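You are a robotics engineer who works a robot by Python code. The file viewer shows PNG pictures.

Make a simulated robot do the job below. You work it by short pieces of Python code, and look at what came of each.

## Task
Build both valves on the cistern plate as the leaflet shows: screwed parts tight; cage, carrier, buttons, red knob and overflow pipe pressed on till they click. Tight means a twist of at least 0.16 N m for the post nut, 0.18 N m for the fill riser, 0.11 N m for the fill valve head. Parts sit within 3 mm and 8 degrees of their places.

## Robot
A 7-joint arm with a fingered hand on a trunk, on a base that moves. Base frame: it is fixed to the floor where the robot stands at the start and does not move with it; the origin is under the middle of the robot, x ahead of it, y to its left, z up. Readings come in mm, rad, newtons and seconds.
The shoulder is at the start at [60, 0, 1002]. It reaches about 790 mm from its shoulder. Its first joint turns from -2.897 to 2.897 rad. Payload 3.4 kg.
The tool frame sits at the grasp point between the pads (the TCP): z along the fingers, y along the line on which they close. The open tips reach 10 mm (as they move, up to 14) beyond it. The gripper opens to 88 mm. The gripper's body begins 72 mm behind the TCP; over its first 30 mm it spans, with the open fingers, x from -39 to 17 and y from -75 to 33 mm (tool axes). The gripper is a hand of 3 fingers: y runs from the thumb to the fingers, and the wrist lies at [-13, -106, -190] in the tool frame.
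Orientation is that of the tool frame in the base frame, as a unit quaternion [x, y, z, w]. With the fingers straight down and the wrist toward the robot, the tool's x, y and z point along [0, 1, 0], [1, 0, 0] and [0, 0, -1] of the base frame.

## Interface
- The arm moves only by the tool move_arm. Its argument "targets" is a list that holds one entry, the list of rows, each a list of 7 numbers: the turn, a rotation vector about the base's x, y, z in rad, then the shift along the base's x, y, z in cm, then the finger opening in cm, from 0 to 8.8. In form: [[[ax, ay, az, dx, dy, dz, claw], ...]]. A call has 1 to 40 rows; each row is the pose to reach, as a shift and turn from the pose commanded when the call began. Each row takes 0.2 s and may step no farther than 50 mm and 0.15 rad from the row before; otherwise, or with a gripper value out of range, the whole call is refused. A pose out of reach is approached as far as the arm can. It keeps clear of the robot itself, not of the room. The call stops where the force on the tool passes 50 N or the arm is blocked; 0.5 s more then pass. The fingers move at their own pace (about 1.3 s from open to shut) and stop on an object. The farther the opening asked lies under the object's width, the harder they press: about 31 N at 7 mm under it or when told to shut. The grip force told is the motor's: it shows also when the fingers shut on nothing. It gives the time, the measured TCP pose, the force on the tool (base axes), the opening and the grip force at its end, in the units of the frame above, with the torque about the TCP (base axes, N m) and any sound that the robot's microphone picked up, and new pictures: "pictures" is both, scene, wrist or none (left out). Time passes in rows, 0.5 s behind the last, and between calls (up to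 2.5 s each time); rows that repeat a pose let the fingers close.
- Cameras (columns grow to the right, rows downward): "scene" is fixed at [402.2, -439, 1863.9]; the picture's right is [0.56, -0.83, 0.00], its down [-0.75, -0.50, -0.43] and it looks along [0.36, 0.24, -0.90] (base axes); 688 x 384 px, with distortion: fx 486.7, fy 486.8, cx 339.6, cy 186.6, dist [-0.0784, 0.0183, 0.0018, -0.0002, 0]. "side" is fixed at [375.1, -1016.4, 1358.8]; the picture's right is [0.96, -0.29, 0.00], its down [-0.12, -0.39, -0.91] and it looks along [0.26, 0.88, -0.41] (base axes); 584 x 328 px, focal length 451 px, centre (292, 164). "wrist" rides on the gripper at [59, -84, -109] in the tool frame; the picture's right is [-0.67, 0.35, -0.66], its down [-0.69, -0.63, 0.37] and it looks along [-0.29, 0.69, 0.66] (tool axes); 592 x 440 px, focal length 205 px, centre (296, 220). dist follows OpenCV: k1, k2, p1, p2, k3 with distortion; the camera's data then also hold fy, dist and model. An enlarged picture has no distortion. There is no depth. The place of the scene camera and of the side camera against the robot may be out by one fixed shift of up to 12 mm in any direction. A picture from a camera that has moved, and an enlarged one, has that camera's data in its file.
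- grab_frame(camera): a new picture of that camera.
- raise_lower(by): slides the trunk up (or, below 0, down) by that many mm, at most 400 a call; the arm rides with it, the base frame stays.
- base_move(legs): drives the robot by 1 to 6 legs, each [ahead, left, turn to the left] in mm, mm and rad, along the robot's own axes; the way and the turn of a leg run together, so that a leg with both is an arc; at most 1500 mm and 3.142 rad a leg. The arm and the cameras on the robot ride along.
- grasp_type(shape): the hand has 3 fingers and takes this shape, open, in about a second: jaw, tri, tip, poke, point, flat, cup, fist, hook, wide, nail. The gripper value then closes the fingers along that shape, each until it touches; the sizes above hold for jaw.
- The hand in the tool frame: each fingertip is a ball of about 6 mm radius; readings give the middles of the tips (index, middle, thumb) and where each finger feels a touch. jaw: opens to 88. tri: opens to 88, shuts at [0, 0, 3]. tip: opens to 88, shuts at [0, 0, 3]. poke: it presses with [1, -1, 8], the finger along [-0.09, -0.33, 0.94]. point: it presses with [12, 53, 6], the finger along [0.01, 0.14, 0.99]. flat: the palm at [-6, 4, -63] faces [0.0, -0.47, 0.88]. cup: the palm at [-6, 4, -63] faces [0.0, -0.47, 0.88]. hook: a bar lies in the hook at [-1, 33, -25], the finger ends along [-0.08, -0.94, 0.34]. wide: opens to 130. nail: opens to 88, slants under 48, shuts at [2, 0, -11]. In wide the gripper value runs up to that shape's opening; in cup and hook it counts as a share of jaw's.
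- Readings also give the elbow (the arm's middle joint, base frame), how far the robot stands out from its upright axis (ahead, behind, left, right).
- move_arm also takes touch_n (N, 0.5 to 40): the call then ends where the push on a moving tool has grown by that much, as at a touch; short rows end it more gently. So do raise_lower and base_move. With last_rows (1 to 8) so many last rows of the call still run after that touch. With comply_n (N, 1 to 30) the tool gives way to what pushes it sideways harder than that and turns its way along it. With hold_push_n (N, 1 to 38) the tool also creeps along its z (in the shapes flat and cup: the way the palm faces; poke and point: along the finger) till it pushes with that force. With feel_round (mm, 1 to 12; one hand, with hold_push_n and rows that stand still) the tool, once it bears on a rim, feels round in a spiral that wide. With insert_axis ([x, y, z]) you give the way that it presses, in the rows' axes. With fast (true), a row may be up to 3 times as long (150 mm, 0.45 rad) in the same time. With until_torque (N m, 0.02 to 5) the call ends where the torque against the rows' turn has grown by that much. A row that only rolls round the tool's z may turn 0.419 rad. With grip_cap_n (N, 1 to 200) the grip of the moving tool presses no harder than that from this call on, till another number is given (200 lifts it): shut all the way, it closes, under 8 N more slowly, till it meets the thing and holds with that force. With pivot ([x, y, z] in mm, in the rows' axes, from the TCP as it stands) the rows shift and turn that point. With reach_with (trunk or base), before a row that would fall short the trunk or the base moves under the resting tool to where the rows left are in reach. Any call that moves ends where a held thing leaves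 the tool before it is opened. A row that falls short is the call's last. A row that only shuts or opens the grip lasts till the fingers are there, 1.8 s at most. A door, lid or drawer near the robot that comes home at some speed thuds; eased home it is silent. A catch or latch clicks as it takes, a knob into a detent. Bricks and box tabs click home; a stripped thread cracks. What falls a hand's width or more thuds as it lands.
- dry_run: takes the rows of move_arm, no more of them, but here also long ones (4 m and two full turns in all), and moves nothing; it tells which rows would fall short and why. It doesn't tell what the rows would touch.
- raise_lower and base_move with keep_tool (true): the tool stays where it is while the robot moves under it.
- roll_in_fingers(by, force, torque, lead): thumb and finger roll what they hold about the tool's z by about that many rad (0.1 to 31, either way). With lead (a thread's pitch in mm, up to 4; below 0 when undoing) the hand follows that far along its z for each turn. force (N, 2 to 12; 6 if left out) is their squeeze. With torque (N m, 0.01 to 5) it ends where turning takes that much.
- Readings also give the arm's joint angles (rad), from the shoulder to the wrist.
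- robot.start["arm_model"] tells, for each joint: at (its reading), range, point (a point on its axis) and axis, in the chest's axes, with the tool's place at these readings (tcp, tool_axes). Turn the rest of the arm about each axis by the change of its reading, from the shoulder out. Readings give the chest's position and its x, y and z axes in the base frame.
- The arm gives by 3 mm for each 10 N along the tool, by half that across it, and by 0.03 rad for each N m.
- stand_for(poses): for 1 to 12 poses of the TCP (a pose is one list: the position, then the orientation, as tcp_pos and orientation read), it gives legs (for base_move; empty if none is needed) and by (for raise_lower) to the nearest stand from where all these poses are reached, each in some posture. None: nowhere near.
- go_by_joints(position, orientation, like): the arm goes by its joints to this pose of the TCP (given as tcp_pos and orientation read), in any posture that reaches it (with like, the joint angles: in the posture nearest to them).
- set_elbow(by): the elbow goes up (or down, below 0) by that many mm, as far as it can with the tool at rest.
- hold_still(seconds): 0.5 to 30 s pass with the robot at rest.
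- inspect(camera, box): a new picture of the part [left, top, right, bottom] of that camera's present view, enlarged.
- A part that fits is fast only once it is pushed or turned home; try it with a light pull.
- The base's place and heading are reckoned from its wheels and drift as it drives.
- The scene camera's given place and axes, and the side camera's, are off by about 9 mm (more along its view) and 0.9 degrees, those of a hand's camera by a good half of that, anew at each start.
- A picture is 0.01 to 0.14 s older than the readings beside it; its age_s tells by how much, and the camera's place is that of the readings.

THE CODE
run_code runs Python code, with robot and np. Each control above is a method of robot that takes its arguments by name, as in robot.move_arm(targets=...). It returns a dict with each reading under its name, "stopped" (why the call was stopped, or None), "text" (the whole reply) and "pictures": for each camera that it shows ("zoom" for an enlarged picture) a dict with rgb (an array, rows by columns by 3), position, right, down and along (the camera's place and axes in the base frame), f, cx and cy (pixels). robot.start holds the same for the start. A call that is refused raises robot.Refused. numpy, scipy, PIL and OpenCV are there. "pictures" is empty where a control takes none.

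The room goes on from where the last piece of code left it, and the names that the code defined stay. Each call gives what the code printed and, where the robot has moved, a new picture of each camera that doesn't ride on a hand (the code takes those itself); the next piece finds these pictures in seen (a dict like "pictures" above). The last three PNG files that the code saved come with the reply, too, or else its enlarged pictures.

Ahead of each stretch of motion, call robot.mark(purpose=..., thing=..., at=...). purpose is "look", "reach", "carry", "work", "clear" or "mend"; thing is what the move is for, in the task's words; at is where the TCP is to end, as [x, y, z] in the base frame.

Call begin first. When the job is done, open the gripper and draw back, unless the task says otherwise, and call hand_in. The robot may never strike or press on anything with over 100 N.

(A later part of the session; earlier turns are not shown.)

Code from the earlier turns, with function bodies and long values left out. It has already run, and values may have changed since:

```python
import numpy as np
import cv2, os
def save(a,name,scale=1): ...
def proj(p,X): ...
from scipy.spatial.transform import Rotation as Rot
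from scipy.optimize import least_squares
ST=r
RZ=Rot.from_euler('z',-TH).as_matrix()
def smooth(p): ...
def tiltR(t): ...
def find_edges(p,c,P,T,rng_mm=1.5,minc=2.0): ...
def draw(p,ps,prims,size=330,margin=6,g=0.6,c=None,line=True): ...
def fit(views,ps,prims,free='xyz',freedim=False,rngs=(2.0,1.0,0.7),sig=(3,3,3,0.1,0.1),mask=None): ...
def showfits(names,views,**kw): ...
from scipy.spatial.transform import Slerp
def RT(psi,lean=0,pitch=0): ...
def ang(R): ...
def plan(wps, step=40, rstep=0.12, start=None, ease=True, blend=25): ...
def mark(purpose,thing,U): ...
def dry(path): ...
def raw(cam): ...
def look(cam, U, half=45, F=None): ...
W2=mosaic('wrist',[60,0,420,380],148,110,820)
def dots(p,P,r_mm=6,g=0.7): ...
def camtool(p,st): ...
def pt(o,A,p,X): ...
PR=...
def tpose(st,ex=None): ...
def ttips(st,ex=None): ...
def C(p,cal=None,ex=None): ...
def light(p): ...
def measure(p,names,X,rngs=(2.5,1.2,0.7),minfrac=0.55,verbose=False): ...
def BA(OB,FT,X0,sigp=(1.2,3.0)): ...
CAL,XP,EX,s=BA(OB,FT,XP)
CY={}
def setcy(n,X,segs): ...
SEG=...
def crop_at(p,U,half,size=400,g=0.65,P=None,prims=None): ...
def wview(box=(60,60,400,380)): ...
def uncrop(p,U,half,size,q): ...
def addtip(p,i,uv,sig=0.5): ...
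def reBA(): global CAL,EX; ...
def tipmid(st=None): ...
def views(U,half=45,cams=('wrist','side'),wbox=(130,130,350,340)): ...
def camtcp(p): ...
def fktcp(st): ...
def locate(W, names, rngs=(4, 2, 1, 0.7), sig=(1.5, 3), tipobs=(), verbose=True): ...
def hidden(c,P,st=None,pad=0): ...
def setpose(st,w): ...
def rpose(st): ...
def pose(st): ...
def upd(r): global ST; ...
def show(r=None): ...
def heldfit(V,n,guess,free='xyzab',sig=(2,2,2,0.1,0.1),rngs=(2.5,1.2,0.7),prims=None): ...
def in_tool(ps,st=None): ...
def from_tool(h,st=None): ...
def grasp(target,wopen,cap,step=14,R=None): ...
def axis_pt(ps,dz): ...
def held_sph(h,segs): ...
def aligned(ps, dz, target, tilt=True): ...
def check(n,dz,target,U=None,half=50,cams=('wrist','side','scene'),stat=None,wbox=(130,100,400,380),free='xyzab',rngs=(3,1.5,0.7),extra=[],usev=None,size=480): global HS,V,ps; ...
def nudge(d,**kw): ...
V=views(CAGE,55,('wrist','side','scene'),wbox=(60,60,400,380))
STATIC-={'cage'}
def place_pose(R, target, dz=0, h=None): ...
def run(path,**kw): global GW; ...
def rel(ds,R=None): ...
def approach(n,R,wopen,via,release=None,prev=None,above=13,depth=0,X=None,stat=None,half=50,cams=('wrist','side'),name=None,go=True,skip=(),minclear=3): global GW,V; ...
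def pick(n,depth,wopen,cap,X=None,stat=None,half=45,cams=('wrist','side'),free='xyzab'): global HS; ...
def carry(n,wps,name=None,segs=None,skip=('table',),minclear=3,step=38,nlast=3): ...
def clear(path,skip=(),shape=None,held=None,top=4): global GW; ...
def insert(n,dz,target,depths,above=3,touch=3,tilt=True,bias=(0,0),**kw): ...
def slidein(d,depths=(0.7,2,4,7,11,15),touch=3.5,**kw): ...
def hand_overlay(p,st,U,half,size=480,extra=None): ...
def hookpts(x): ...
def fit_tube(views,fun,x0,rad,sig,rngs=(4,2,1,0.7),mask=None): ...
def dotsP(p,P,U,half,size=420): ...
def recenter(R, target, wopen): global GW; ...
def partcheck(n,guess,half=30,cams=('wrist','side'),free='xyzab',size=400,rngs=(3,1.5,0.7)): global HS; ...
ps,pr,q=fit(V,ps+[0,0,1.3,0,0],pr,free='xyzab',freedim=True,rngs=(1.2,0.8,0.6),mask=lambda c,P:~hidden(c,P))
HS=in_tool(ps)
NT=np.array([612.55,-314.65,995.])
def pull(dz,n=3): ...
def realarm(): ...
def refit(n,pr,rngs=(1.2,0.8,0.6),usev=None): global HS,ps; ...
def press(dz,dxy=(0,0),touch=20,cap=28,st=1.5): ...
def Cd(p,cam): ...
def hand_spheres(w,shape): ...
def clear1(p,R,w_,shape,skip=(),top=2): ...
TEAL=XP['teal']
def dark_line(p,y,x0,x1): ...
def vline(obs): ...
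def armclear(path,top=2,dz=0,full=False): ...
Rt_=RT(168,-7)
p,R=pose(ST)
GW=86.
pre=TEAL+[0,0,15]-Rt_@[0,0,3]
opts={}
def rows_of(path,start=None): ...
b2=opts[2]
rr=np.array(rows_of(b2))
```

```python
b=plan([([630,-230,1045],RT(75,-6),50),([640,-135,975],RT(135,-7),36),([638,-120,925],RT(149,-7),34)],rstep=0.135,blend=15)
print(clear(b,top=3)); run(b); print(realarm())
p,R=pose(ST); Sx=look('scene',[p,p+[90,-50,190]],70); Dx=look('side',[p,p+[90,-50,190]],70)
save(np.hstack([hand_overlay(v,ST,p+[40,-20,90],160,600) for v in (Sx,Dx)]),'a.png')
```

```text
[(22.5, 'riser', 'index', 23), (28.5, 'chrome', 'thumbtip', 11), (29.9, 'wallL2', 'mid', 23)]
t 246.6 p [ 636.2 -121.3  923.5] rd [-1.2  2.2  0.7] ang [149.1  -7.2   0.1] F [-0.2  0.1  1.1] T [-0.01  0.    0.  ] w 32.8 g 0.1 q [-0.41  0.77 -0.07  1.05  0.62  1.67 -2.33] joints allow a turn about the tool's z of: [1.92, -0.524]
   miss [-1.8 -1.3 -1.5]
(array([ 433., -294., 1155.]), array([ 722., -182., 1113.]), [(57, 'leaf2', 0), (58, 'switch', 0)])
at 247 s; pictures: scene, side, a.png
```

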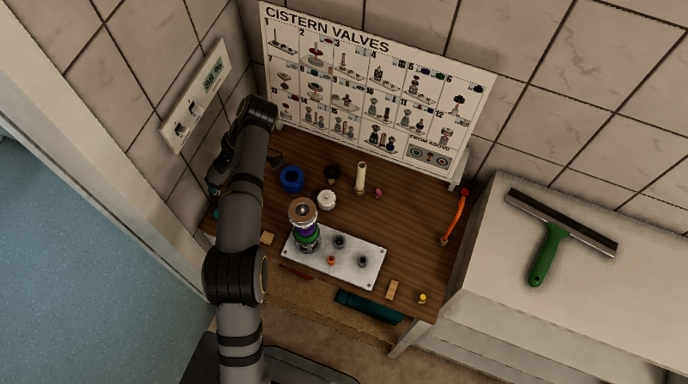

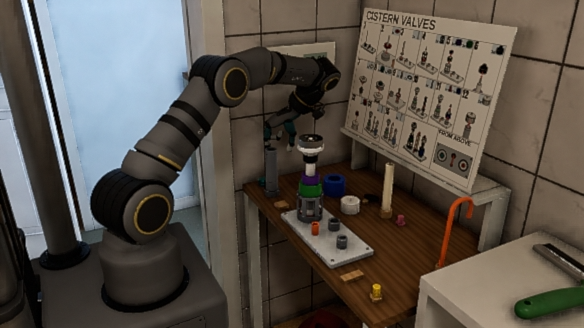

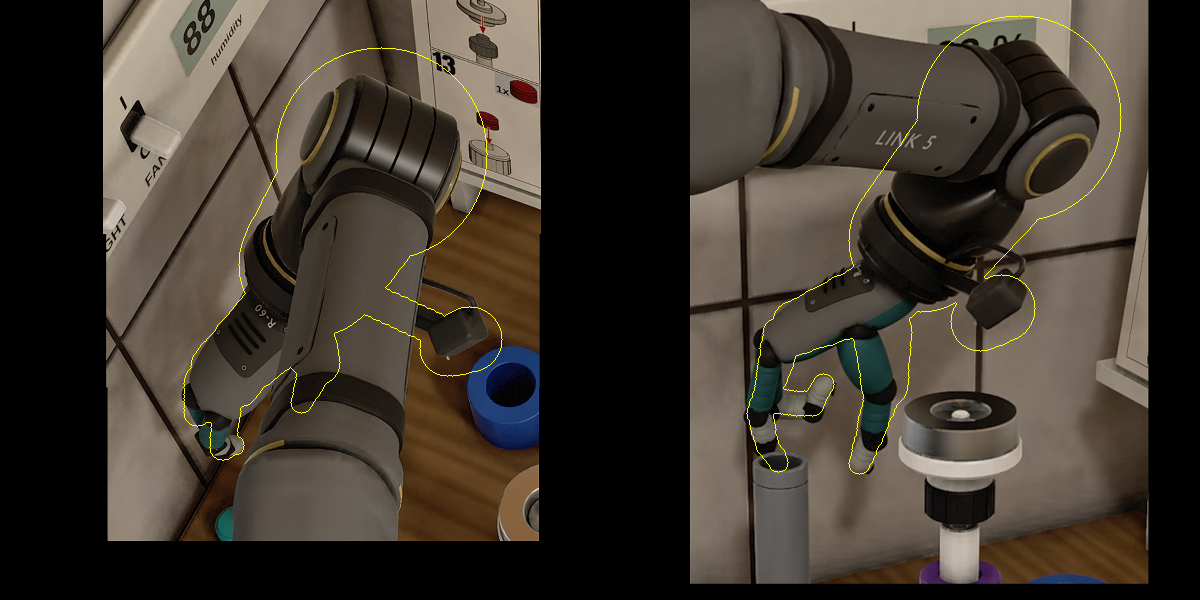

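```python
STATIC-={'carrier'}
approach('teal',Rt_,34,[([634,-112,898],RT(156,-7),34),([612,-104,868],Rt_,34)],name='teal button',cams=('wrist','side','scene'),half=45,above=13,stat=['teal','riser'])
print(ST['fingertips'],realarm())
```

```text
[(10.5, 'teal', 'thumbtip', 5), (16.6, 'wallL2', 'mid', 5), (17.7, 'riser', 'palm', 5), (18.5, 'panel', 'wrist', 5)] 6
t 248.4 p [595.7 -98.9 856. ] rd [-1.3  1.7  0.4] ang [167.7  -6.8  -0.2] F [0.2 0.2 0.6] T [ 0.02 -0.    0.03] w 32.8 g 0.1 q [-0.5   0.85 -0.01  1.13  0.49  1.62 -2.56] joints allow a turn about the tool's z of: [2.269, -1.222]
   miss [-1.2  0.2  1.9]
locate [ 0.4  1.2  0.3  4.3 11.2  0.3] inl 180 200 med 0.13 ['riser', 'teal']
tips [[573.2, -92.8, 853.3], [619.2, -102.8, 854.1]] part [597.  -98.8 838.2]
[[0.4, 23.5, 3.4], [-6.9, -3.7, -38.6], [0.3, -23.6, 1.9]] (array([ 436., -271., 1138.]), array([ 698., -128., 1045.]), [(25, 'panel', 0), (31, 'wallL2', 0)])
at 248 s; pictures: scene, side, a.png
```

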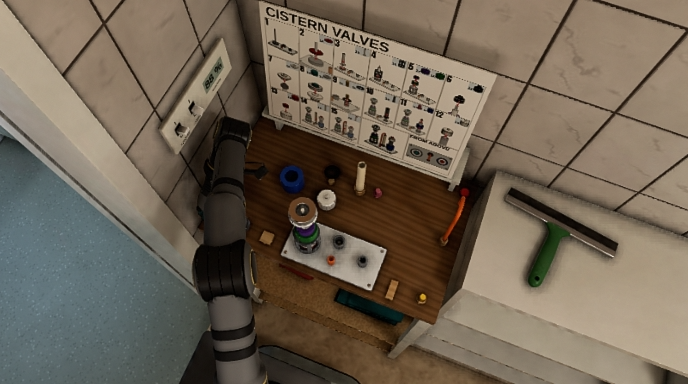

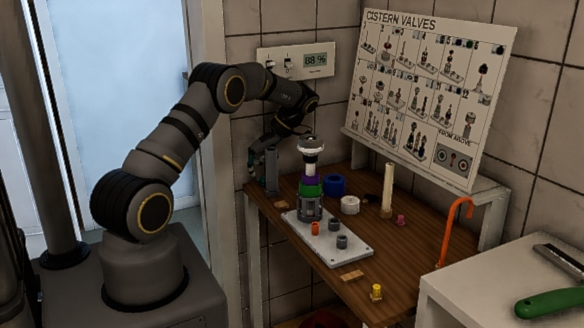

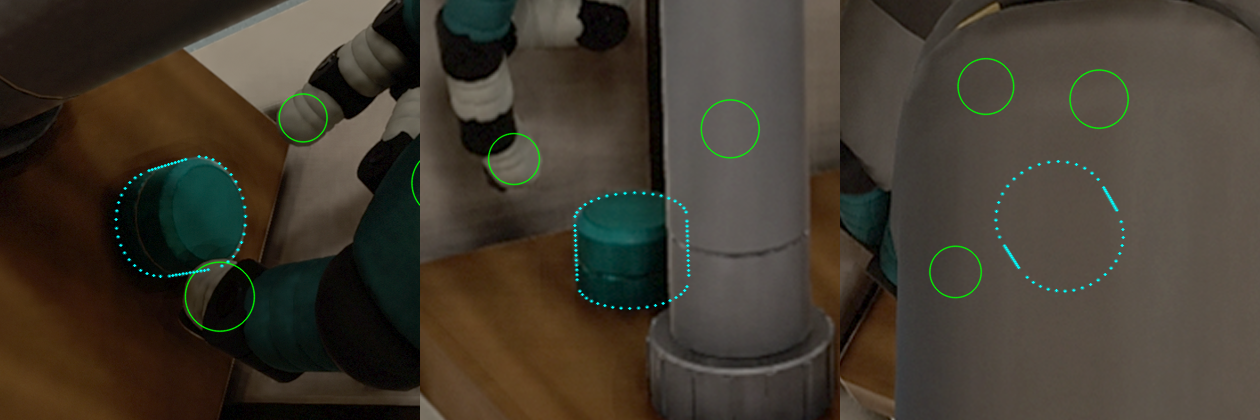

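```python
pick('teal',4.6,33,14,stat=['riser'],cams=('wrist','side'),half=35,free='xyz')
```

```text
shift [  0.8  -1.  -20.2]
t 250.5 p [ 598.8 -100.6  836.8] rd [-1.2  1.  -0.3] ang [167.7  -6.7  -0.2] F [ 0.2 -0.2  0. ] T [0.   0.02 0.01] w 22.0 g 13.7 q [-0.49  0.89 -0.    1.12  0.49  1.59 -2.58] touch: [[0.4, 10.7, 3.2], -, [1.3, -12.6, 2.1]] joints allow a turn about the tool's z of: [6.283, -1.222]
   miss [ 2.3 -0.7  0.9]
locate [ 0.7  1.  -0.3 -0.4  0.2  0.1] inl 75 80 med 0.03 ['riser']
held [ 599.805 -100.318  838.476    0.       0.   ] (0.22, 64, 89) target-point [-2.82  1.52 -0.31]
in tool [ 0.4 -0.5 -2. ] [-0.117  0.004 -0.993] [[1.0, 14.2, 3.7], [-7.6, -2.8, -41.7], [-0.4, -17.0, 2.2]]
at 251 s; pictures: scene, side, a.png
```

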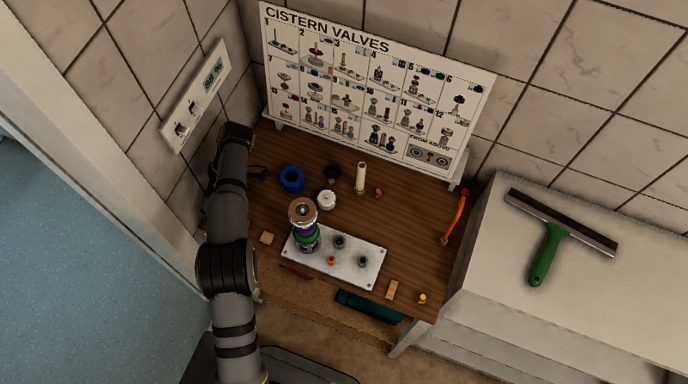

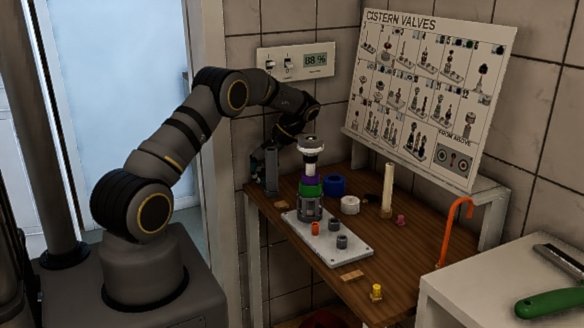

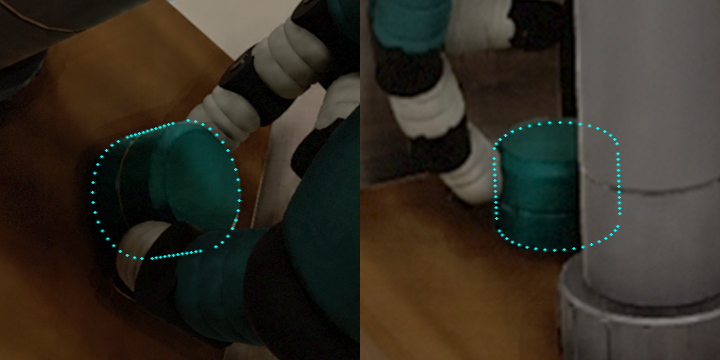

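```python
p,R=pose(ST); R2=RT(0,-7); RING=np.r_[NT[:2],1019.9]; e=place_pose(R2,RING+[0,0,18+9])
wps=[(p+[2,0,20],),([614,-104,870],),([636,-112,900],RT(155,-7)),([640,-135,975],RT(135,-7)),([630,-230,1060],RT(65,-7)),(e+[2,10,16],RT(8,-7)),(e,R2)]
pa=plan(wps,blend=15,rstep=0.135); print(len(pa),clear(pa[1:-3],held=held_sph(HS,SEG['teal']),top=4,skip=('table',)),armclear(pa))
mark('carry','teal button',e); run(pa)
SB=list(STATIC)
PR['teal']=[('c',0,10,'far'),('c',-2,12,'far2'),('s',-16,-3,12),('c',-18,11.8,'near')]
check('teal',-18,RING,U=RING+[0,0,10],half=38,wbox=(60,60,400,380),size=480,extra=['chrome'],rngs=(2.5,1.2,0.7),stat=SB)
```

```text
25 [(17.7, 'riser', 'palm', 0), (19.2, 'wallL2', 'mid', 0), (23.8, 'switch', 'wrist', 0), (24.6, 'panel', 'wrist', 0)] ([(28, 'panel', 0), (32, 'switch', 1)], array([-0.04, -0.29,  0.18,  2.02, -0.26,  0.81,  0.32]), 'max|q|', array([0.48, 0.88, 0.23, 2.02, 0.72, 1.7 , 2.57]), np.float64(0.0))
t 256.5 p [ 611.4 -315.2 1044.5] rd [1.2 1.2 0.1] ang [ 0.2 -7.  -0.2] F [ 0.3  0.  -0.1] T [0.02 0.01 0.04] w 18.2 g 14.0 q [-0.08 -0.29  0.15  2.02 -0.28  0.81  0.34] touch: [[-0.8, 10.5, 2.6], -, [0.6, -13.0, 1.9]] joints allow a turn about the tool's z of: [1.92, -2.269]
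   miss [-1.6  0.1 -0.4]
locate [ 0.7  0.8 -0.1 -3.1  0.1  0.9] inl 631 799 med 0.18 ['blue', 'head', 'over', 'pink', 'post', 'riser', 'sockO', 'sockR', 'stub']
held [ 611.814 -314.629 1046.504    0.028    0.041] (0.15, 155, 175) target-point [ 1.23  0.71 -8.63]
at 257 s; pictures: scene, side, a.png
```

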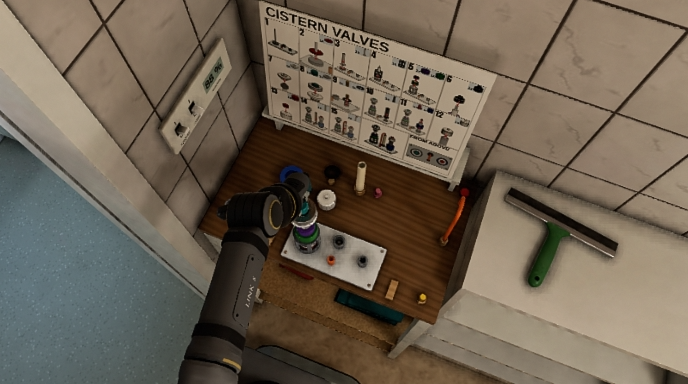

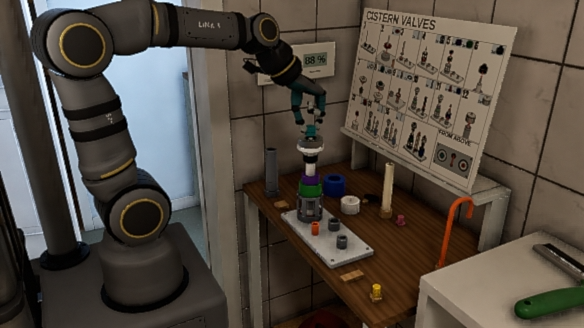

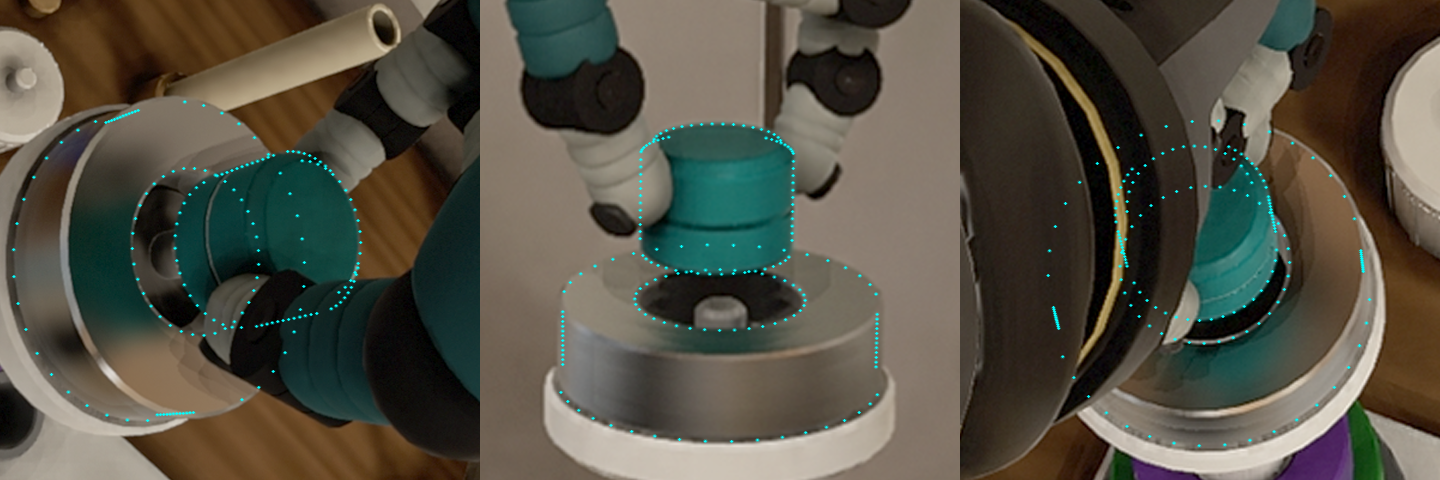

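```python
d=(RING-axis_pt(ps,-18))[:2]
insert('teal',-18,RING,(-0.8,0.5,2,3.5,5,6.5,8),above=2.2,touch=4,bias=-0.3*d)
PR['tealtop']=[('c',0,10,'far'),('c',-2,12,'far2'),('s',-9,-3,12)]
check('tealtop',-18,RING,U=RING+[0,0,5],half=38,wbox=(60,60,400,380),size=420,rngs=(2,1.2,0.7),stat=SB)
```

```text
t 258.4 p [ 612.9 -315.5 1034.4] rd [0.3 2.4 0.5] ang [ 0.1 -4.9 -1.5] F [-0.9 -0.9  3.3] T [0.01 0.03 0.03] w 18.4 g 14.1 q [-0.08 -0.3   0.13  2.07 -0.25  0.74  0.33] touch: [[0.6, 10.5, 2.9], -, [-0.4, -13.0, 2.2]] joints allow a turn about the tool's z of: [2.094, -2.443] stopped in row 7: the force on the tool changed by as much as was asked; the commanded pose now lies on the row's line, as far along as the tool got
   miss [ 1.  -0.1  6.5]
locate [-0.   1.8  0.6 -0.6 -0.1 -0. ] inl 642 779 med 0.18 ['blue', 'head', 'over', 'pink', 'post', 'riser', 'sockO', 'sockR', 'stub']
held [ 612.481 -314.502 1037.492    0.034   -0.081] (0.09, 119, 128) target-point [ 0.67 -1.61  0.34]
at 258 s; pictures: scene, side, a.png
```

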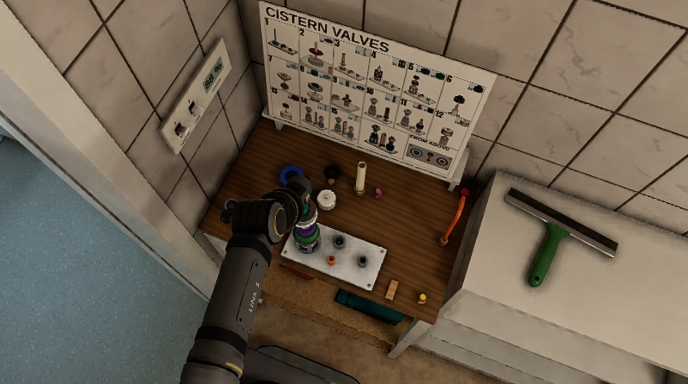

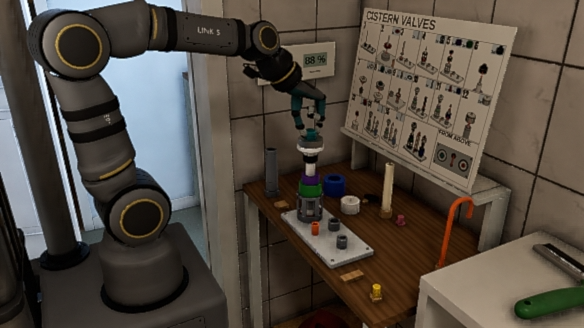

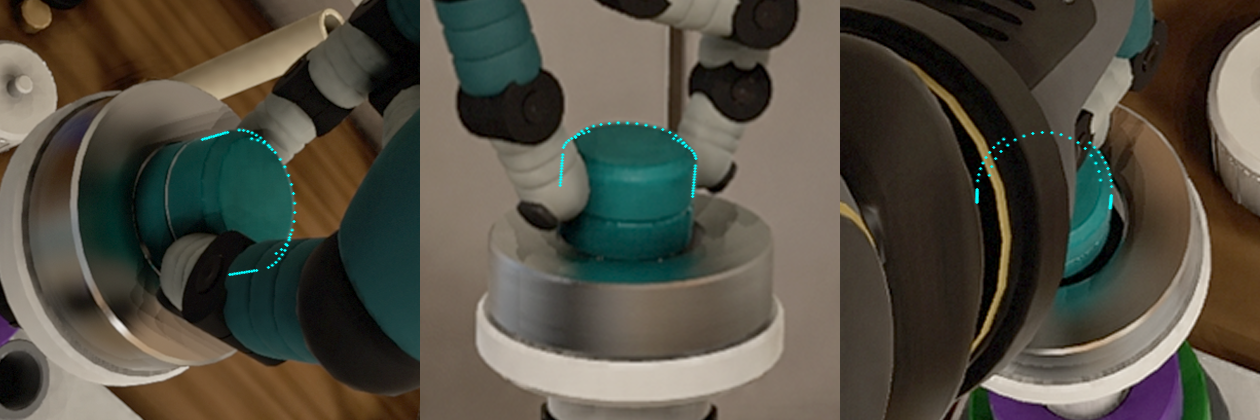

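```python
check('teal',-18,RING,U=RING+[0,0,5],half=38,wbox=(60,60,400,380),size=300,rngs=(1.2,0.7),stat=SB)
e,Re=aligned(ps,-18,RING+[0,0,1.6]); p,R=pose(ST); e=e+[0,0,1.5]
run([(p+[0,0,2.2],R,GW),(e,Re,GW)])
check('teal',-18,RING,U=RING+[0,0,5],half=38,wbox=(60,60,400,380),size=420,rngs=(2,1.2,0.7),stat=SB)
```

```text
locate [-0.   1.8  0.6 -0.4 -0.2  0.1] inl 639 773 med 0.18 ['blue', 'head', 'over', 'pink', 'post', 'riser', 'sockO', 'sockR', 'stub']
held [ 612.401 -314.681 1037.341    0.012   -0.095] (0.13, 149, 176) target-point [ 0.37 -1.67  0.48]
t 259.3 p [ 612.9 -314.6 1039.2] rd [ 0.8  0.5 -0.3] ang [ -0.1 -10.4  -2.6] F [ 0.1 -0.3  0.1] T [0.   0.01 0.04] w 18.5 g 14.1 q [-0.06 -0.3   0.21  2.06 -0.38  0.77  0.42] touch: [[-0.1, 10.9, 2.7], -, [1.2, -12.9, 1.6]] joints allow a turn about the tool's z of: [1.92, -2.443]
   miss [-0.2  1.1  1.3]
locate [ 1.4  0.6 -0.3  0.8  2.5  1.4] inl 635 785 med 0.18 ['blue', 'head', 'over', 'pink', 'post', 'sockO', 'sockR', 'stub']
held [ 613.761 -312.874 1041.043   -0.008    0.081] (0.15, 169, 180) target-point [-1.35 -0.32 -3.2 ]
at 259 s; pictures: scene, side, a.png
```

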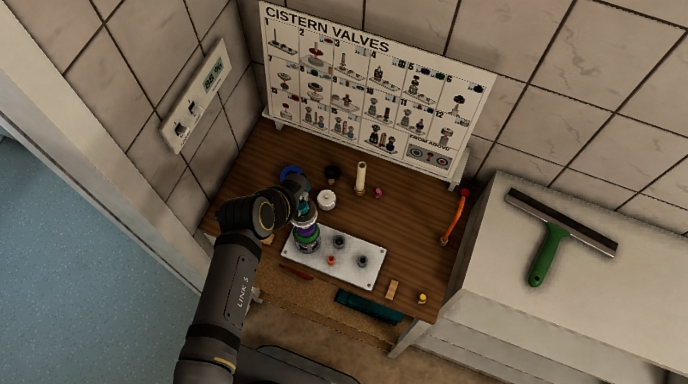

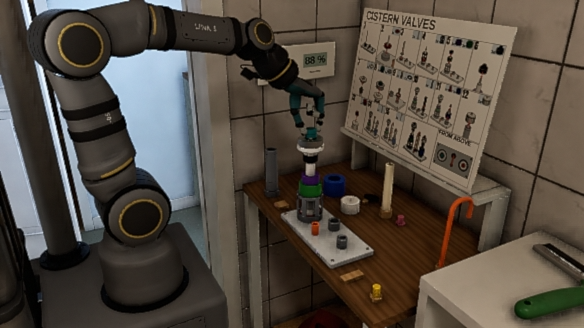

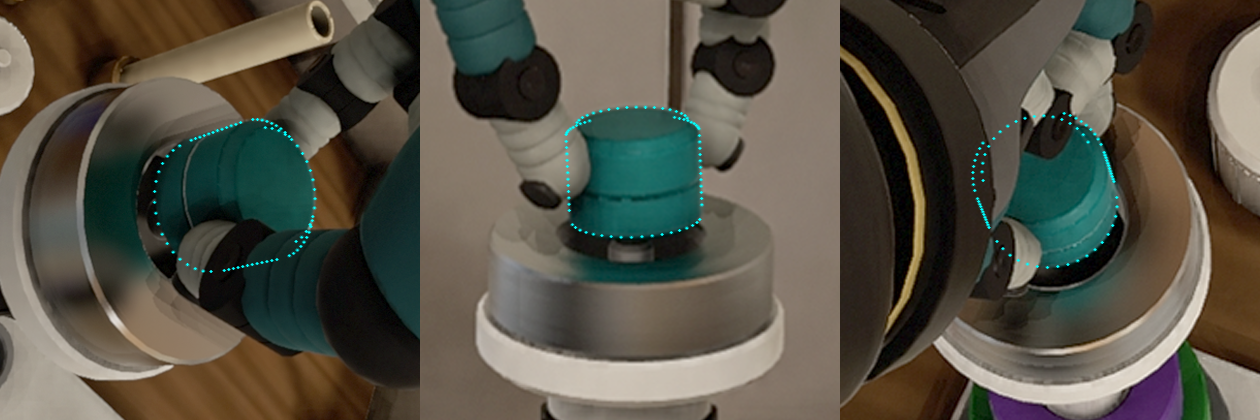

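```python
pin,q=heldfit(V[1:2],'chrome',np.r_[XP['chrome'],0,0],free='xy',prims=[('s',-11,-2,25.2),('c',-13.8,25.8,'near')]); print(pin,q)
e,Re=aligned(ps,-18,RING+[0.25,0,1.3]); run(plan([(e,Re)],step=3,rstep=0.045,ease=False))
check('teal',-18,RING,U=RING+[0,0,5],half=38,wbox=(60,60,400,380),size=360,rngs=(2,1.2,0.7),stat=SB)
```

```text
[ 612.96154983 -315.66102333 1019.9           0.            0.        ] (0.1, 51, 57)
t 260.0 p [ 612.7 -314.9 1037.5] rd [-0.1  0.8 -0.9] ang [ 0.  -5.7 -1.9] F [ 1.   0.8 -0.1] T [-0.   -0.01 -0.02] w 18.4 g 13.6 q [-0.08 -0.3   0.14  2.07 -0.27  0.74  0.34] touch: [[0.3, 10.5, 3.0], -, [1.2, -13.0, 1.4]] joints allow a turn about the tool's z of: [2.094, -2.443]
   miss [0.8 1.3 0.2]
locate [ 0.   0.3 -0.1 -2.  -0.5  1.8] inl 632 785 med 0.18 ['blue', 'head', 'over', 'pink', 'post', 'riser', 'sockO', 'sockR', 'stub']
held [ 612.762 -314.331 1039.794    0.04     0.001] (0.13, 155, 174) target-point [ 0.5  -0.31 -1.91]
at 260 s; pictures: scene, side, a.png
```

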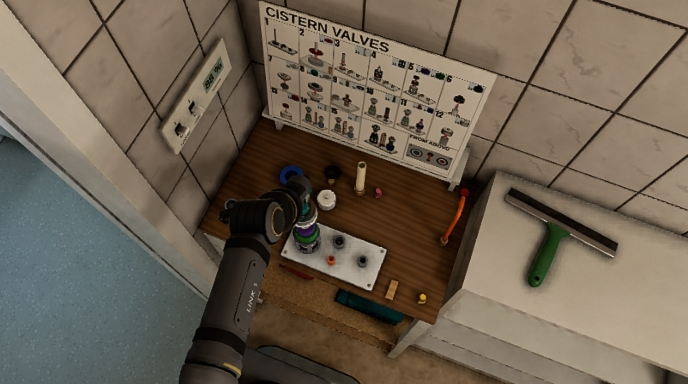

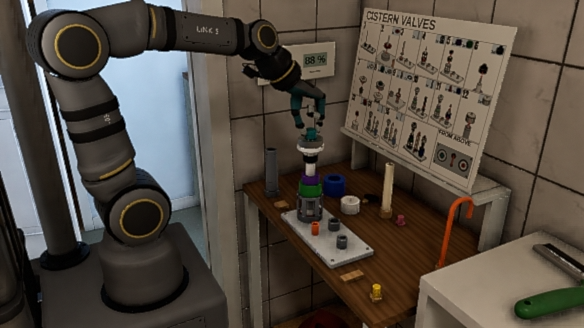

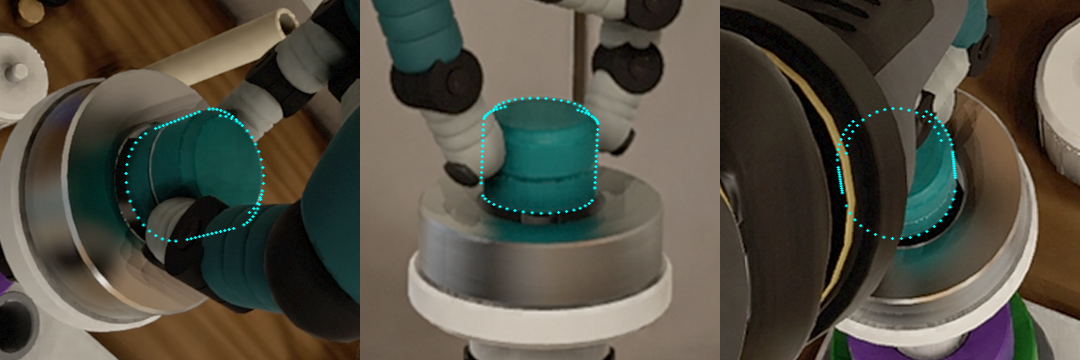

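```python
c1,q=heldfit(V,'chrome',np.r_[XP['chrome'],0,0],free='xyz',prims=[('c',0,25,'all'),('s',-11,-2,25.2),('c',-13.8,25.8,'near')],rngs=(1.2,0.7)); print(c1,q)
c2,q=heldfit(V,'carrier',np.r_[XP['carrier'],0,0],free='xyz',prims=[('c',-19.9,28,'near'),('s',-19,-14.5,28)],rngs=(1.2,0.7)); print(c2,q)
c3,q=heldfit(V[1:2],'carrier',np.r_[XP['carrier'],0,0],free='xy',prims=[('s',-6,-3,4)],rngs=(1.2,0.7)); print(c3,q)
save(np.hstack([crop_at(v,RING,32,500,prims=[(c1,PR['chrome']),(XP['carrier'],[('s',-6,-1,4),('c',0,3,'all')])]) for v in V]),'a.png')
```

```text
[ 612.94009102 -314.77416079 1019.6042708     0.            0.        ] (0.38, 114, 222)
[ 612.5935348  -314.67111759 1018.98897145    0.            0.        ] (0.07, 145, 147)
[ 613.0620904  -313.56192897 1019.3           0.            0.        ] (0.13, 26, 26)
at 260 s; pictures: a.png
```

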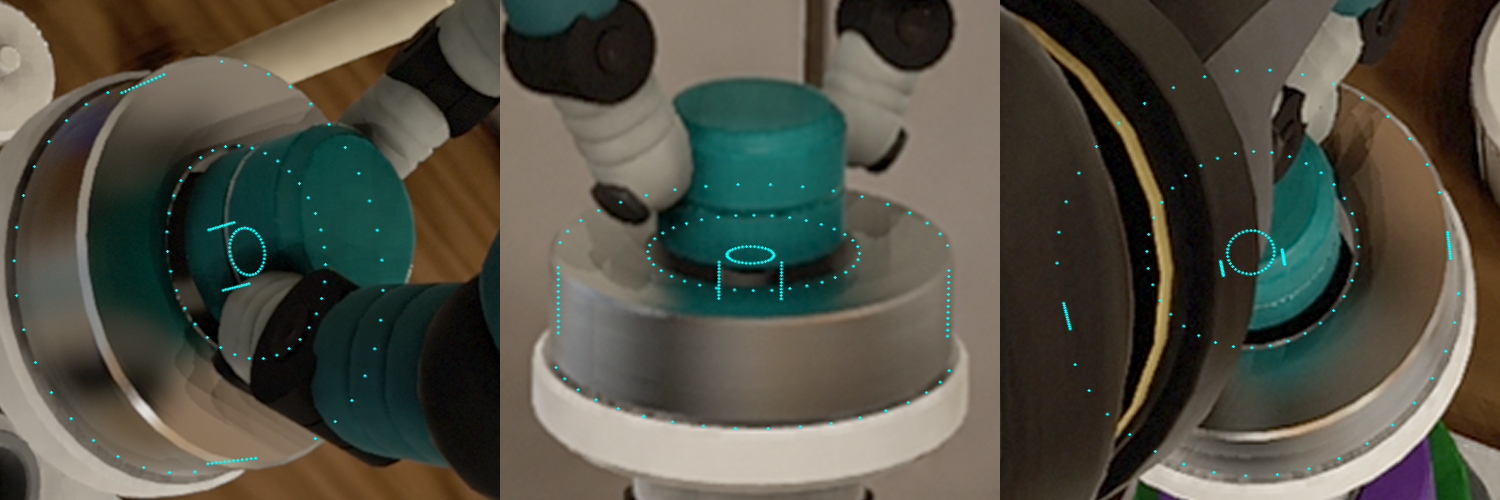

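```python
d=np.array([0.4,-0.3,0]); run(rel([d+[0,0,-z] for z in (0.8,1.8,3,4.5,6,7.5,9)]),touch_n=4)
check('tealtop',-18,RING,U=RING+[0,0,5],half=38,wbox=(60,60,400,380),size=400,rngs=(2,1.2,0.7),stat=SB)
```

```text
t 262.1 p [ 611.2 -314.8 1031.1] rd [0.8 1.4 0.1] ang [ 0.1 -5.7 -1.8] F [1.9 0.7 1.5] T [ 0.    0.   -0.02] w 18.4 g 14.1 q [-0.08 -0.3   0.14  2.09 -0.28  0.72  0.35] touch: [[0.2, 10.7, 3.2], -, [1.2, -14.4, 3.0]] joints allow a turn about the tool's z of: [2.094, -2.443] stopped in row 7: the force on the tool changed by as much as was asked; the commanded pose now lies on the row's line, as far along as the tool got
   miss [-2.   0.4  2.6]
locate [ 1.2 -0.1 -0.2 -3.3 -2.2  0.6] inl 635 795 med 0.17 ['blue', 'head', 'over', 'pink', 'post', 'riser', 'sockO', 'sockR', 'stub']
held [ 611.88  -315.694 1032.972   -0.      -0.049] (0.17, 91, 117) target-point [0.67 0.16 4.91]
at 262 s; pictures: scene, side, a.png
```

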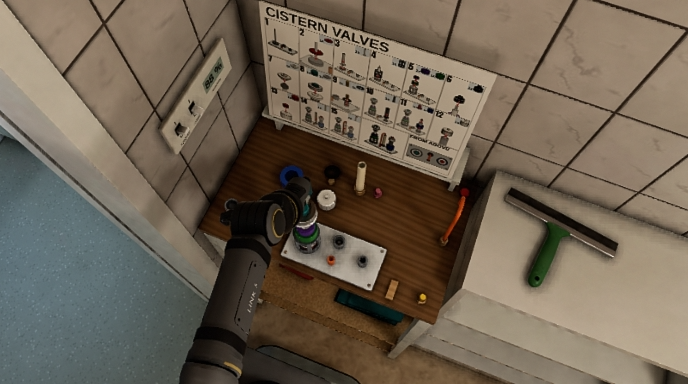

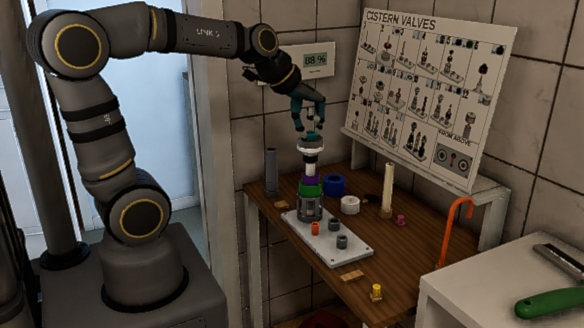

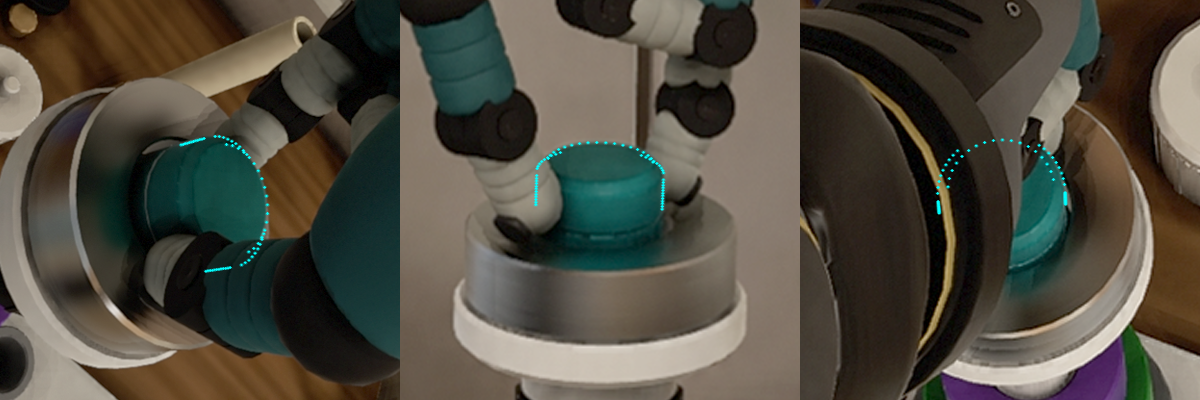

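```python
def toppress(n,X,wopen,thing,R,travel=4,force=18,cap=10):
    global GW
    t,_=tpose(ST); p,R_=pose(ST); e=np.r_[X[:2],X[2]+6+3]-R@[0,0,3]+(p-t)
    mark('work',thing,e+[0,0,-3-travel])
    pa=[(p,R_,wopen),((p+e)/2,Slerp([0,1],Rot.from_matrix([R_,R]))(0.5).as_matrix(),wopen),(e,R,wopen),(e,R,wopen),(e,R,0)]; run(pa,grip_cap_n=cap)
    print('tips',ttips(ST).round(1).tolist())
    L=3+travel+force/2.2; n_=int(L/1.5)
    return run(rel([(0,0,-L*k/n_) for k in range(1,n_+1)]),touch_n=force)
r=toppress('teal',np.r_[NT[:2],1033],31,'teal button',RT(0),force=16)
partcheck('tealtop',np.r_[NT[:2],1029.5],half=36,cams=('wrist','side'),free='xyz')
```

```text
t 266.0 p [ 613.5 -314.5 1045.2] rd [-0.7 -0.7 -1.5] ang [ 0.1 -0.  -0.2] F [-0.  -0.1  0.1] T [-0.    0.04 -0.03] w 0.2 g 10.3 q [-0.11 -0.3   0.05  2.03 -0.13  0.77  0.24] joints allow a turn about the tool's z of: [2.094, -2.269]
   miss [2.2 0.  0. ]
tips [[616.0, -313.7, 1042.6], [610.1, -321.4, 1085.4], [607.2, -314.1, 1042.2]]
t 268.5 p [ 613.8 -313.7 1041.5] rd [-0.2 -0.3 -1.4] ang [ 0.1  0.  -0.6] F [-0.6  0.3  2.8] T [0.   0.06 0.  ] w 0.2 g 10.0 q [-0.11 -0.3   0.06  2.05 -0.13  0.74  0.24] joints allow a turn about the tool's z of: [2.094, -2.443] heard: snap stopped in row 9: the force on the tool changed by as much as was asked; the commanded pose now lies on the row's line, as far along as the tool got
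   miss [ 0.3  0.8 10.5]
locate [-0.5 -0.9 -1.3 -0.2  1.2  2.1] inl 571 731 med 0.17 ['blue', 'head', 'over', 'pink', 'post', 'riser', 'sockO', 'sockR', 'stub']
held [ 612.645 -314.844 1030.056    0.001    0.   ] (0.18, 96, 107) target-point [-0.09  0.19 -0.56]
at 268 s; pictures: scene, side, a.png
```

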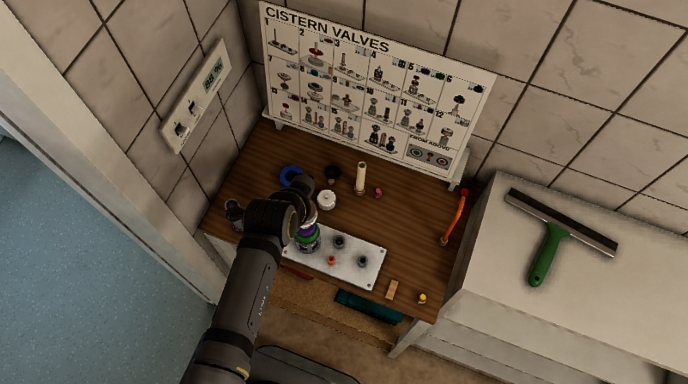

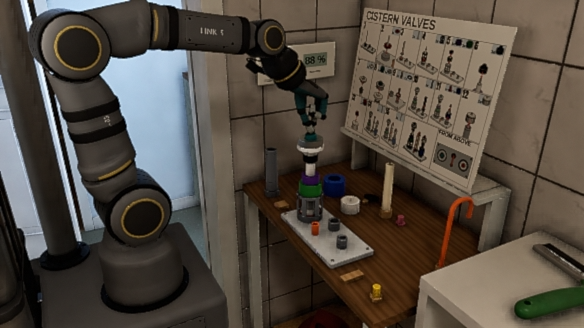

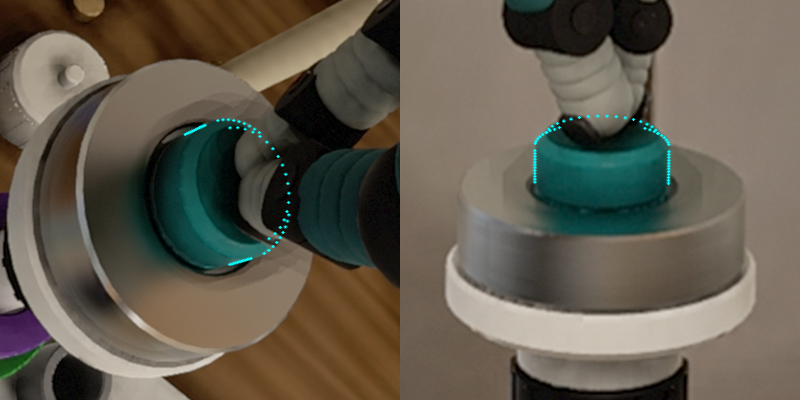

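```python
XP['teal']=np.r_[NT[:2],1030]; setcy('teal',XP['teal'],SEG['teal'])
WA=np.array([786,-300,826.])
Sw=look('scene',WA,35); Dw=look('side',WA,35); Ww=look('wrist',WA,40,F=1230); Ww['st']=ST
save(np.hstack([crop_at(v,WA,30,390,g=0.4) for v in (Sw,Dw,Ww,W2)]),'a.png')
```

```text
at 268 s; pictures: a.png
```

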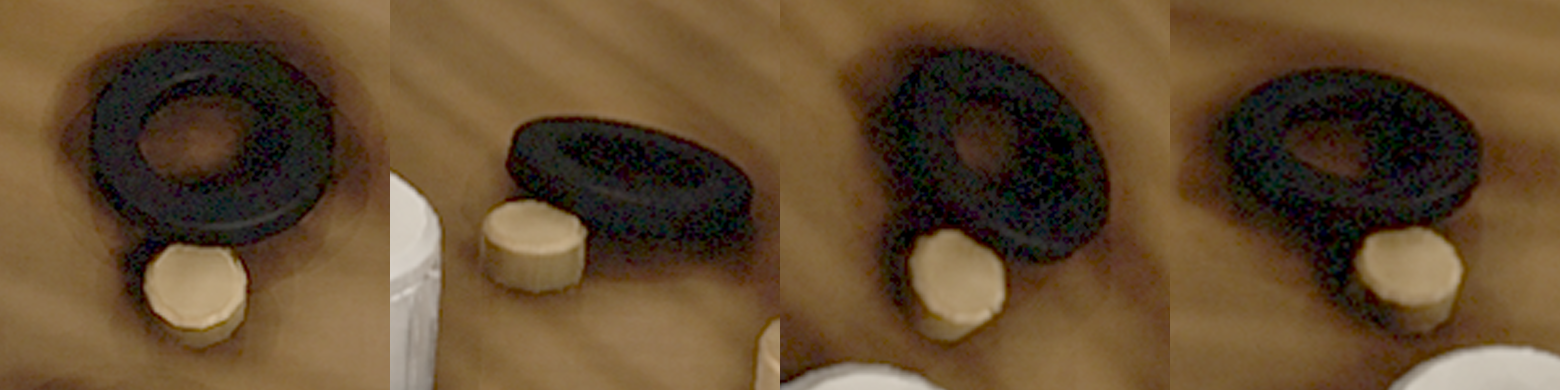

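```python
pr=[('c',0,18,'far'),('c',-4.5,18,'near'),('c',0,11.5,'near'),('c',-4.5,11.5,'far')]
x0=np.array([791,-302,828,0.24,0.0])
pw,pr,q=fit([Sw,Dw,Ww,W2],x0,pr,free='xyzab',freedim=True,rngs=(3,2,1.2,0.8),sig=(3,3,3,0.15,0.15)); print(pw.round(3),q,[[round(float(x),1) if not isinstance(x,str) else x for x in a] for a in pr])
pg,prg,q=fit([Sw,Dw,Ww,W2],[771,-306,827],[('c',0,7.5,'all'),('c',-7,7.5,'near')],freedim=True); print(pg.round(2),q,prg)
save(np.hstack([crop_at(v,WA,30,390,g=0.4,prims=[(pw,pr+[('c',0,pr[0][2],'near'),('c',0,pr[2][2],'far')]),(pg,prg)]) for v in (Sw,Dw,Ww,W2)]),'a.png')
```

```text
[ 790.966 -302.657  831.285    0.201   -0.093] (0.33, 118, 219) [['c', 0.0, 15.4, 'far'], ['c', -6.4, 19.3, 'near'], ['c', 0.0, 12.8, 'near'], ['c', -7.4, 12.4, 'far']]
[ 771.89 -305.85  826.61    0.      0.  ] (0.13, 232, 279) [['c', 0, np.float64(7.557940898539402), 'all'], ['c', np.float64(-6.306167403811299), np.float64(7.606035074984339), 'near']]
at 268 s; pictures: a.png
```

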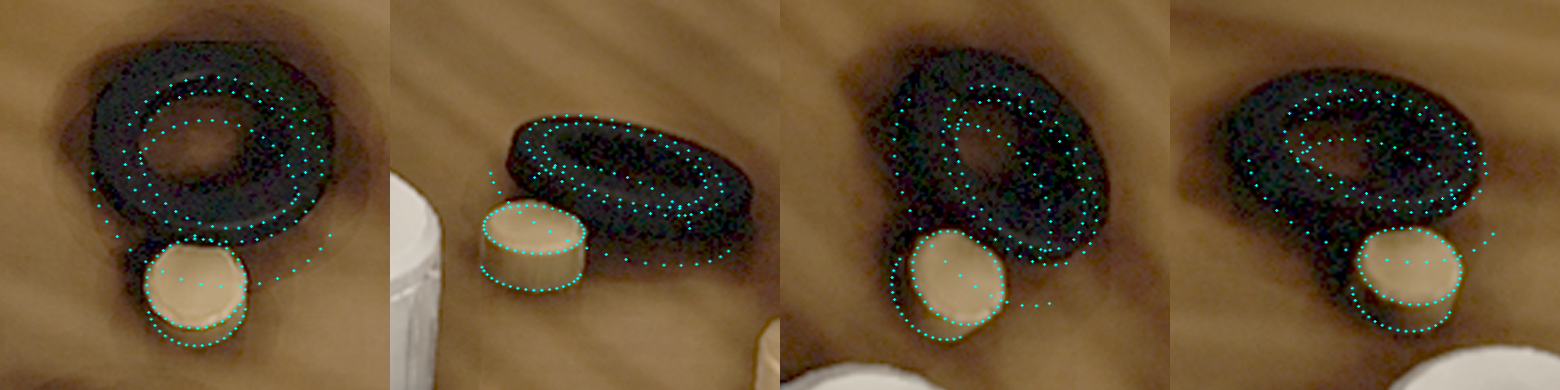

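```python
MP=[(Sw,[(91,150),(97,195),(130,228),(210,42),(280,58),(320,95),(333,135),(322,190),(285,228),(225,246)]),
(Dw,[(122,130),(145,119),(180,116),(260,127),(330,158),(362,192),(117,165),(135,190)]),
(Ww,[(175,47),(220,56),(290,106),(320,150),(329,192),(312,243),(270,262),(235,255)]),
(W2,[(75,100),(120,76),(170,68),(250,85),(295,118),(310,152),(300,188),(275,212),(245,223)])]
INN=[(Sw,[(139,140),(150,165),(180,183)]),(Ww,[(172,125),(180,152),(205,175)]),(W2,[(112,138),(125,160),(160,176)])]
def circ(x,dz,r,n=180):
    a=np.linspace(0,2*np.pi,n); return np.stack([r*np.cos(a),r*np.sin(a),dz+0*a],1)@tiltR(x[3:5]).T+x[:3]
def res(x):
    r,t,ri=x[5:8]; out=[]
    for v,P in MP:
        c=C(v); k=np.linalg.norm(x[:3]-c['position'])/c['f']; H=cv2.convexHull(np.vstack([proj(c,circ(x,-0.2,r)),proj(c,circ(x,-t+0.2,r))]).astype(np.float32))
        out+=[cv2.pointPolygonTest(H,tuple(map(float,uncrop(v,WA,30,390,q))),True)*k/0.3 for q in P]
    for v,P in INN:
        c=C(v); k=np.linalg.norm(x[:3]-c['position'])/c['f']; H=proj(c,circ(x,0,ri)).astype(np.float32)
        out+=[cv2.pointPolygonTest(H,tuple(map(float,uncrop(v,WA,30,390,q))),True)*k/0.4 for q in P]
    out+=[(circ(x,-t,r)[:,2].min()-820.2)/0.3,(t-4.5)/1]
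    return np.array(out)
s=least_squares(res,[795,-300,828,0.2,0,18,4.5,11.5],diff_step=1e-4,x_scale=[1,1,1,.05,.05,1,1,1],loss='soft_l1',jac=lambda x:np.stack([(res(x+e)-res(x-e))/(2*e.sum()) for e in np.diag([.05,.05,.05,.003,.003,.05,.05,.05])],1)); xw=s.x; print(xw.round(3),np.abs(s.fun).mean())
PR['washer']=[('c',0,xw[5]-0.2,'far'),('c',-xw[6],xw[5]-0.2,'near'),('c',0,xw[7],'all')]
save(np.hstack([crop_at(v,WA,30,390,g=0.4,prims=[(xw[:5],PR['washer']+[('c',0,xw[5]-0.3,'near')])]) for v in (Sw,Dw,Ww,W2)]),'a.png')
```

```text
[ 795.418 -298.83   829.262    0.23     0.061   18.714    4.799   11.317] 0.9131405082689181
at 268 s; pictures: a.png
```

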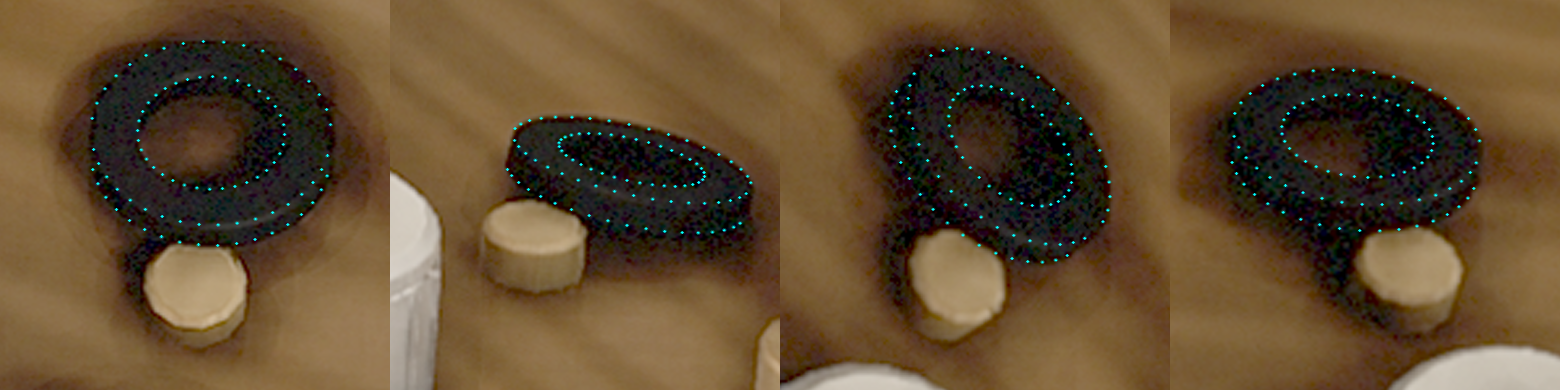

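```python
WM=np.array([795.0,-298.9,826.6]); CY['washer']=[(795,-299,19,820,833)]; CY['peg']=[(771.9,-305.9,7.6,820,826.6)]
for a in (-50,-60,-70,-80):
    for ln in (12,18,24,30):
        Rp=RT(a,ln); pp=WM-Rp@[0,0,3]; print(a,ln,clear1(pp,Rp,48,'tip',skip=('washer','table'),top=2),armclear([(pp,Rp,48)],top=1)[::4])
STUB=XP['stub']
for a in (-20,0,15):
    Rp=RT(a,36); pp=np.r_[STUB[:2],840]-Rp@[0,0,3]; print('stub',a,clear1(pp,Rp,36,'tip',skip=('stub',),top=3),armclear([(pp,Rp,48)],top=1),armclear([(pp,Rp,48)],top=1,dz=-90)[1])
```

```text
-50 12 [(16.5, 'peg', 'thumbtip'), (17.2, 'carrier', 'wrist')] ([(-1, 'chrome', 0)], np.float64(0.0))
-50 18 [(-2.4, 'carrier', 'wrist'), (-0.4, 'chrome', 'wrist')] ([(-13, 'chrome', 0)], np.float64(0.0))
-50 24 [(-20.9, 'carrier', 'wrist'), (-18.1, 'chrome', 'wrist')] ([(-26, 'chrome', 0)], np.float64(0.0))
-50 30 [(-34.4, 'carrier', 'wrist'), (-28.3, 'chrome', 'wrist')] ([(-45, 'chrome', 0)], np.float64(0.0))
-60 12 [(12.1, 'leaf1', 'cam'), (13.8, 'shelf', 'cam')] ([(12, 'chrome', 0)], np.float64(0.0))
-60 18 [(17.8, 'carrier', 'wrist'), (18.3, 'peg', 'mid')] ([(4, 'chrome', 0)], np.float64(0.0))
-60 24 [(0.3, 'carrier', 'wrist'), (2.8, 'chrome', 'wrist')] ([(-4, 'carrier', 0)], np.float64(0.0))
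-60 30 [(-14.1, 'carrier', 'wrist'), (-9.8, 'chrome', 'wrist')] ([(-33, 'chrome', 0)], np.float64(0.0))
-70 12 [(-6.4, 'leaf1', 'cam'), (-2.2, 'shelf', 'cam')] ([(22, 'chrome', 0)], np.float64(0.0))
-70 18 [(7.3, 'leaf1', 'cam'), (10.7, 'shelf', 'cam')] ([(18, 'chrome', 0)], np.float64(0.0))
-70 24 [(15.5, 'peg', 'mid'), (18.9, 'blue', 'thumb')] ([(16, 'carrier', 0)], np.float64(0.0))
-70 30 [(11.1, 'carrier', 'wrist'), (12.9, 'peg', 'mid')] ([(11, 'carrier', 0)], np.float64(0.0))
-80 12 [(-17.0, 'leaf1', 'cam'), (-10.0, 'shelf', 'cam')] ([(28, 'chrome', 0)], np.float64(0.0))
-80 18 [(-10.3, 'leaf1', 'cam'), (-3.3, 'shelf', 'cam')] ([(29, 'chrome', 0)], np.float64(0.0))
-80 24 [(4.3, 'leaf1', 'cam'), (9.0, 'shelf', 'cam')] ([(29, 'chrome', 0)], np.float64(0.0))
-80 30 [(12.3, 'peg', 'mid'), (15.8, 'blue', 'thumb')] ([(31, 'carrier', 0)], np.float64(0.0))
stub -20 [(1.8, 'plate', 'thumbtip'), (13.8, 'table', 'thumbtip'), (40.9, 'sockR', 'thumbtip')] ([(140, 'table', 0)], array([ 0.3 ,  0.21, -0.29,  2.42,  1.76,  0.69, -1.56]), 'max|q|', array([0.3 , 0.21, 0.29, 2.42, 1.76, 0.69, 1.56]), np.float64(0.0)) [ 0.16 -0.1  -0.41  2.37  1.25  0.63 -0.99]
stub 0 [(1.8, 'plate', 'thumbtip'), (13.8, 'table', 'thumbtip'), (44.8, 'sockO', 'indextip')] ([(115, 'yellow', 0)], array([ 0.59,  0.35, -0.05,  2.2 ,  1.33,  0.87, -1.47]), 'max|q|', array([0.59, 0.35, 0.05, 2.2 , 1.33, 0.87, 1.47]), np.float64(0.0)) [ 0.41  0.11 -0.23  2.15  1.13  0.98 -1.14]
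stub 15 [(1.8, 'plate', 'thumbtip'), (13.8, 'table', 'thumbtip'), (38.6, 'sockO', 'indextip')] ([(85, 'unit', 0)], array([ 0.75,  0.46,  0.13,  2.01,  1.05,  0.98, -1.43]), 'max|q|', array([0.75, 0.46, 0.13, 2.01, 1.05, 0.98, 1.43]), np.float64(0.0)) [ 0.56  0.25 -0.08  1.97  1.    1.17 -1.21]
at 268 s; pictures: none, as the robot has not moved
```

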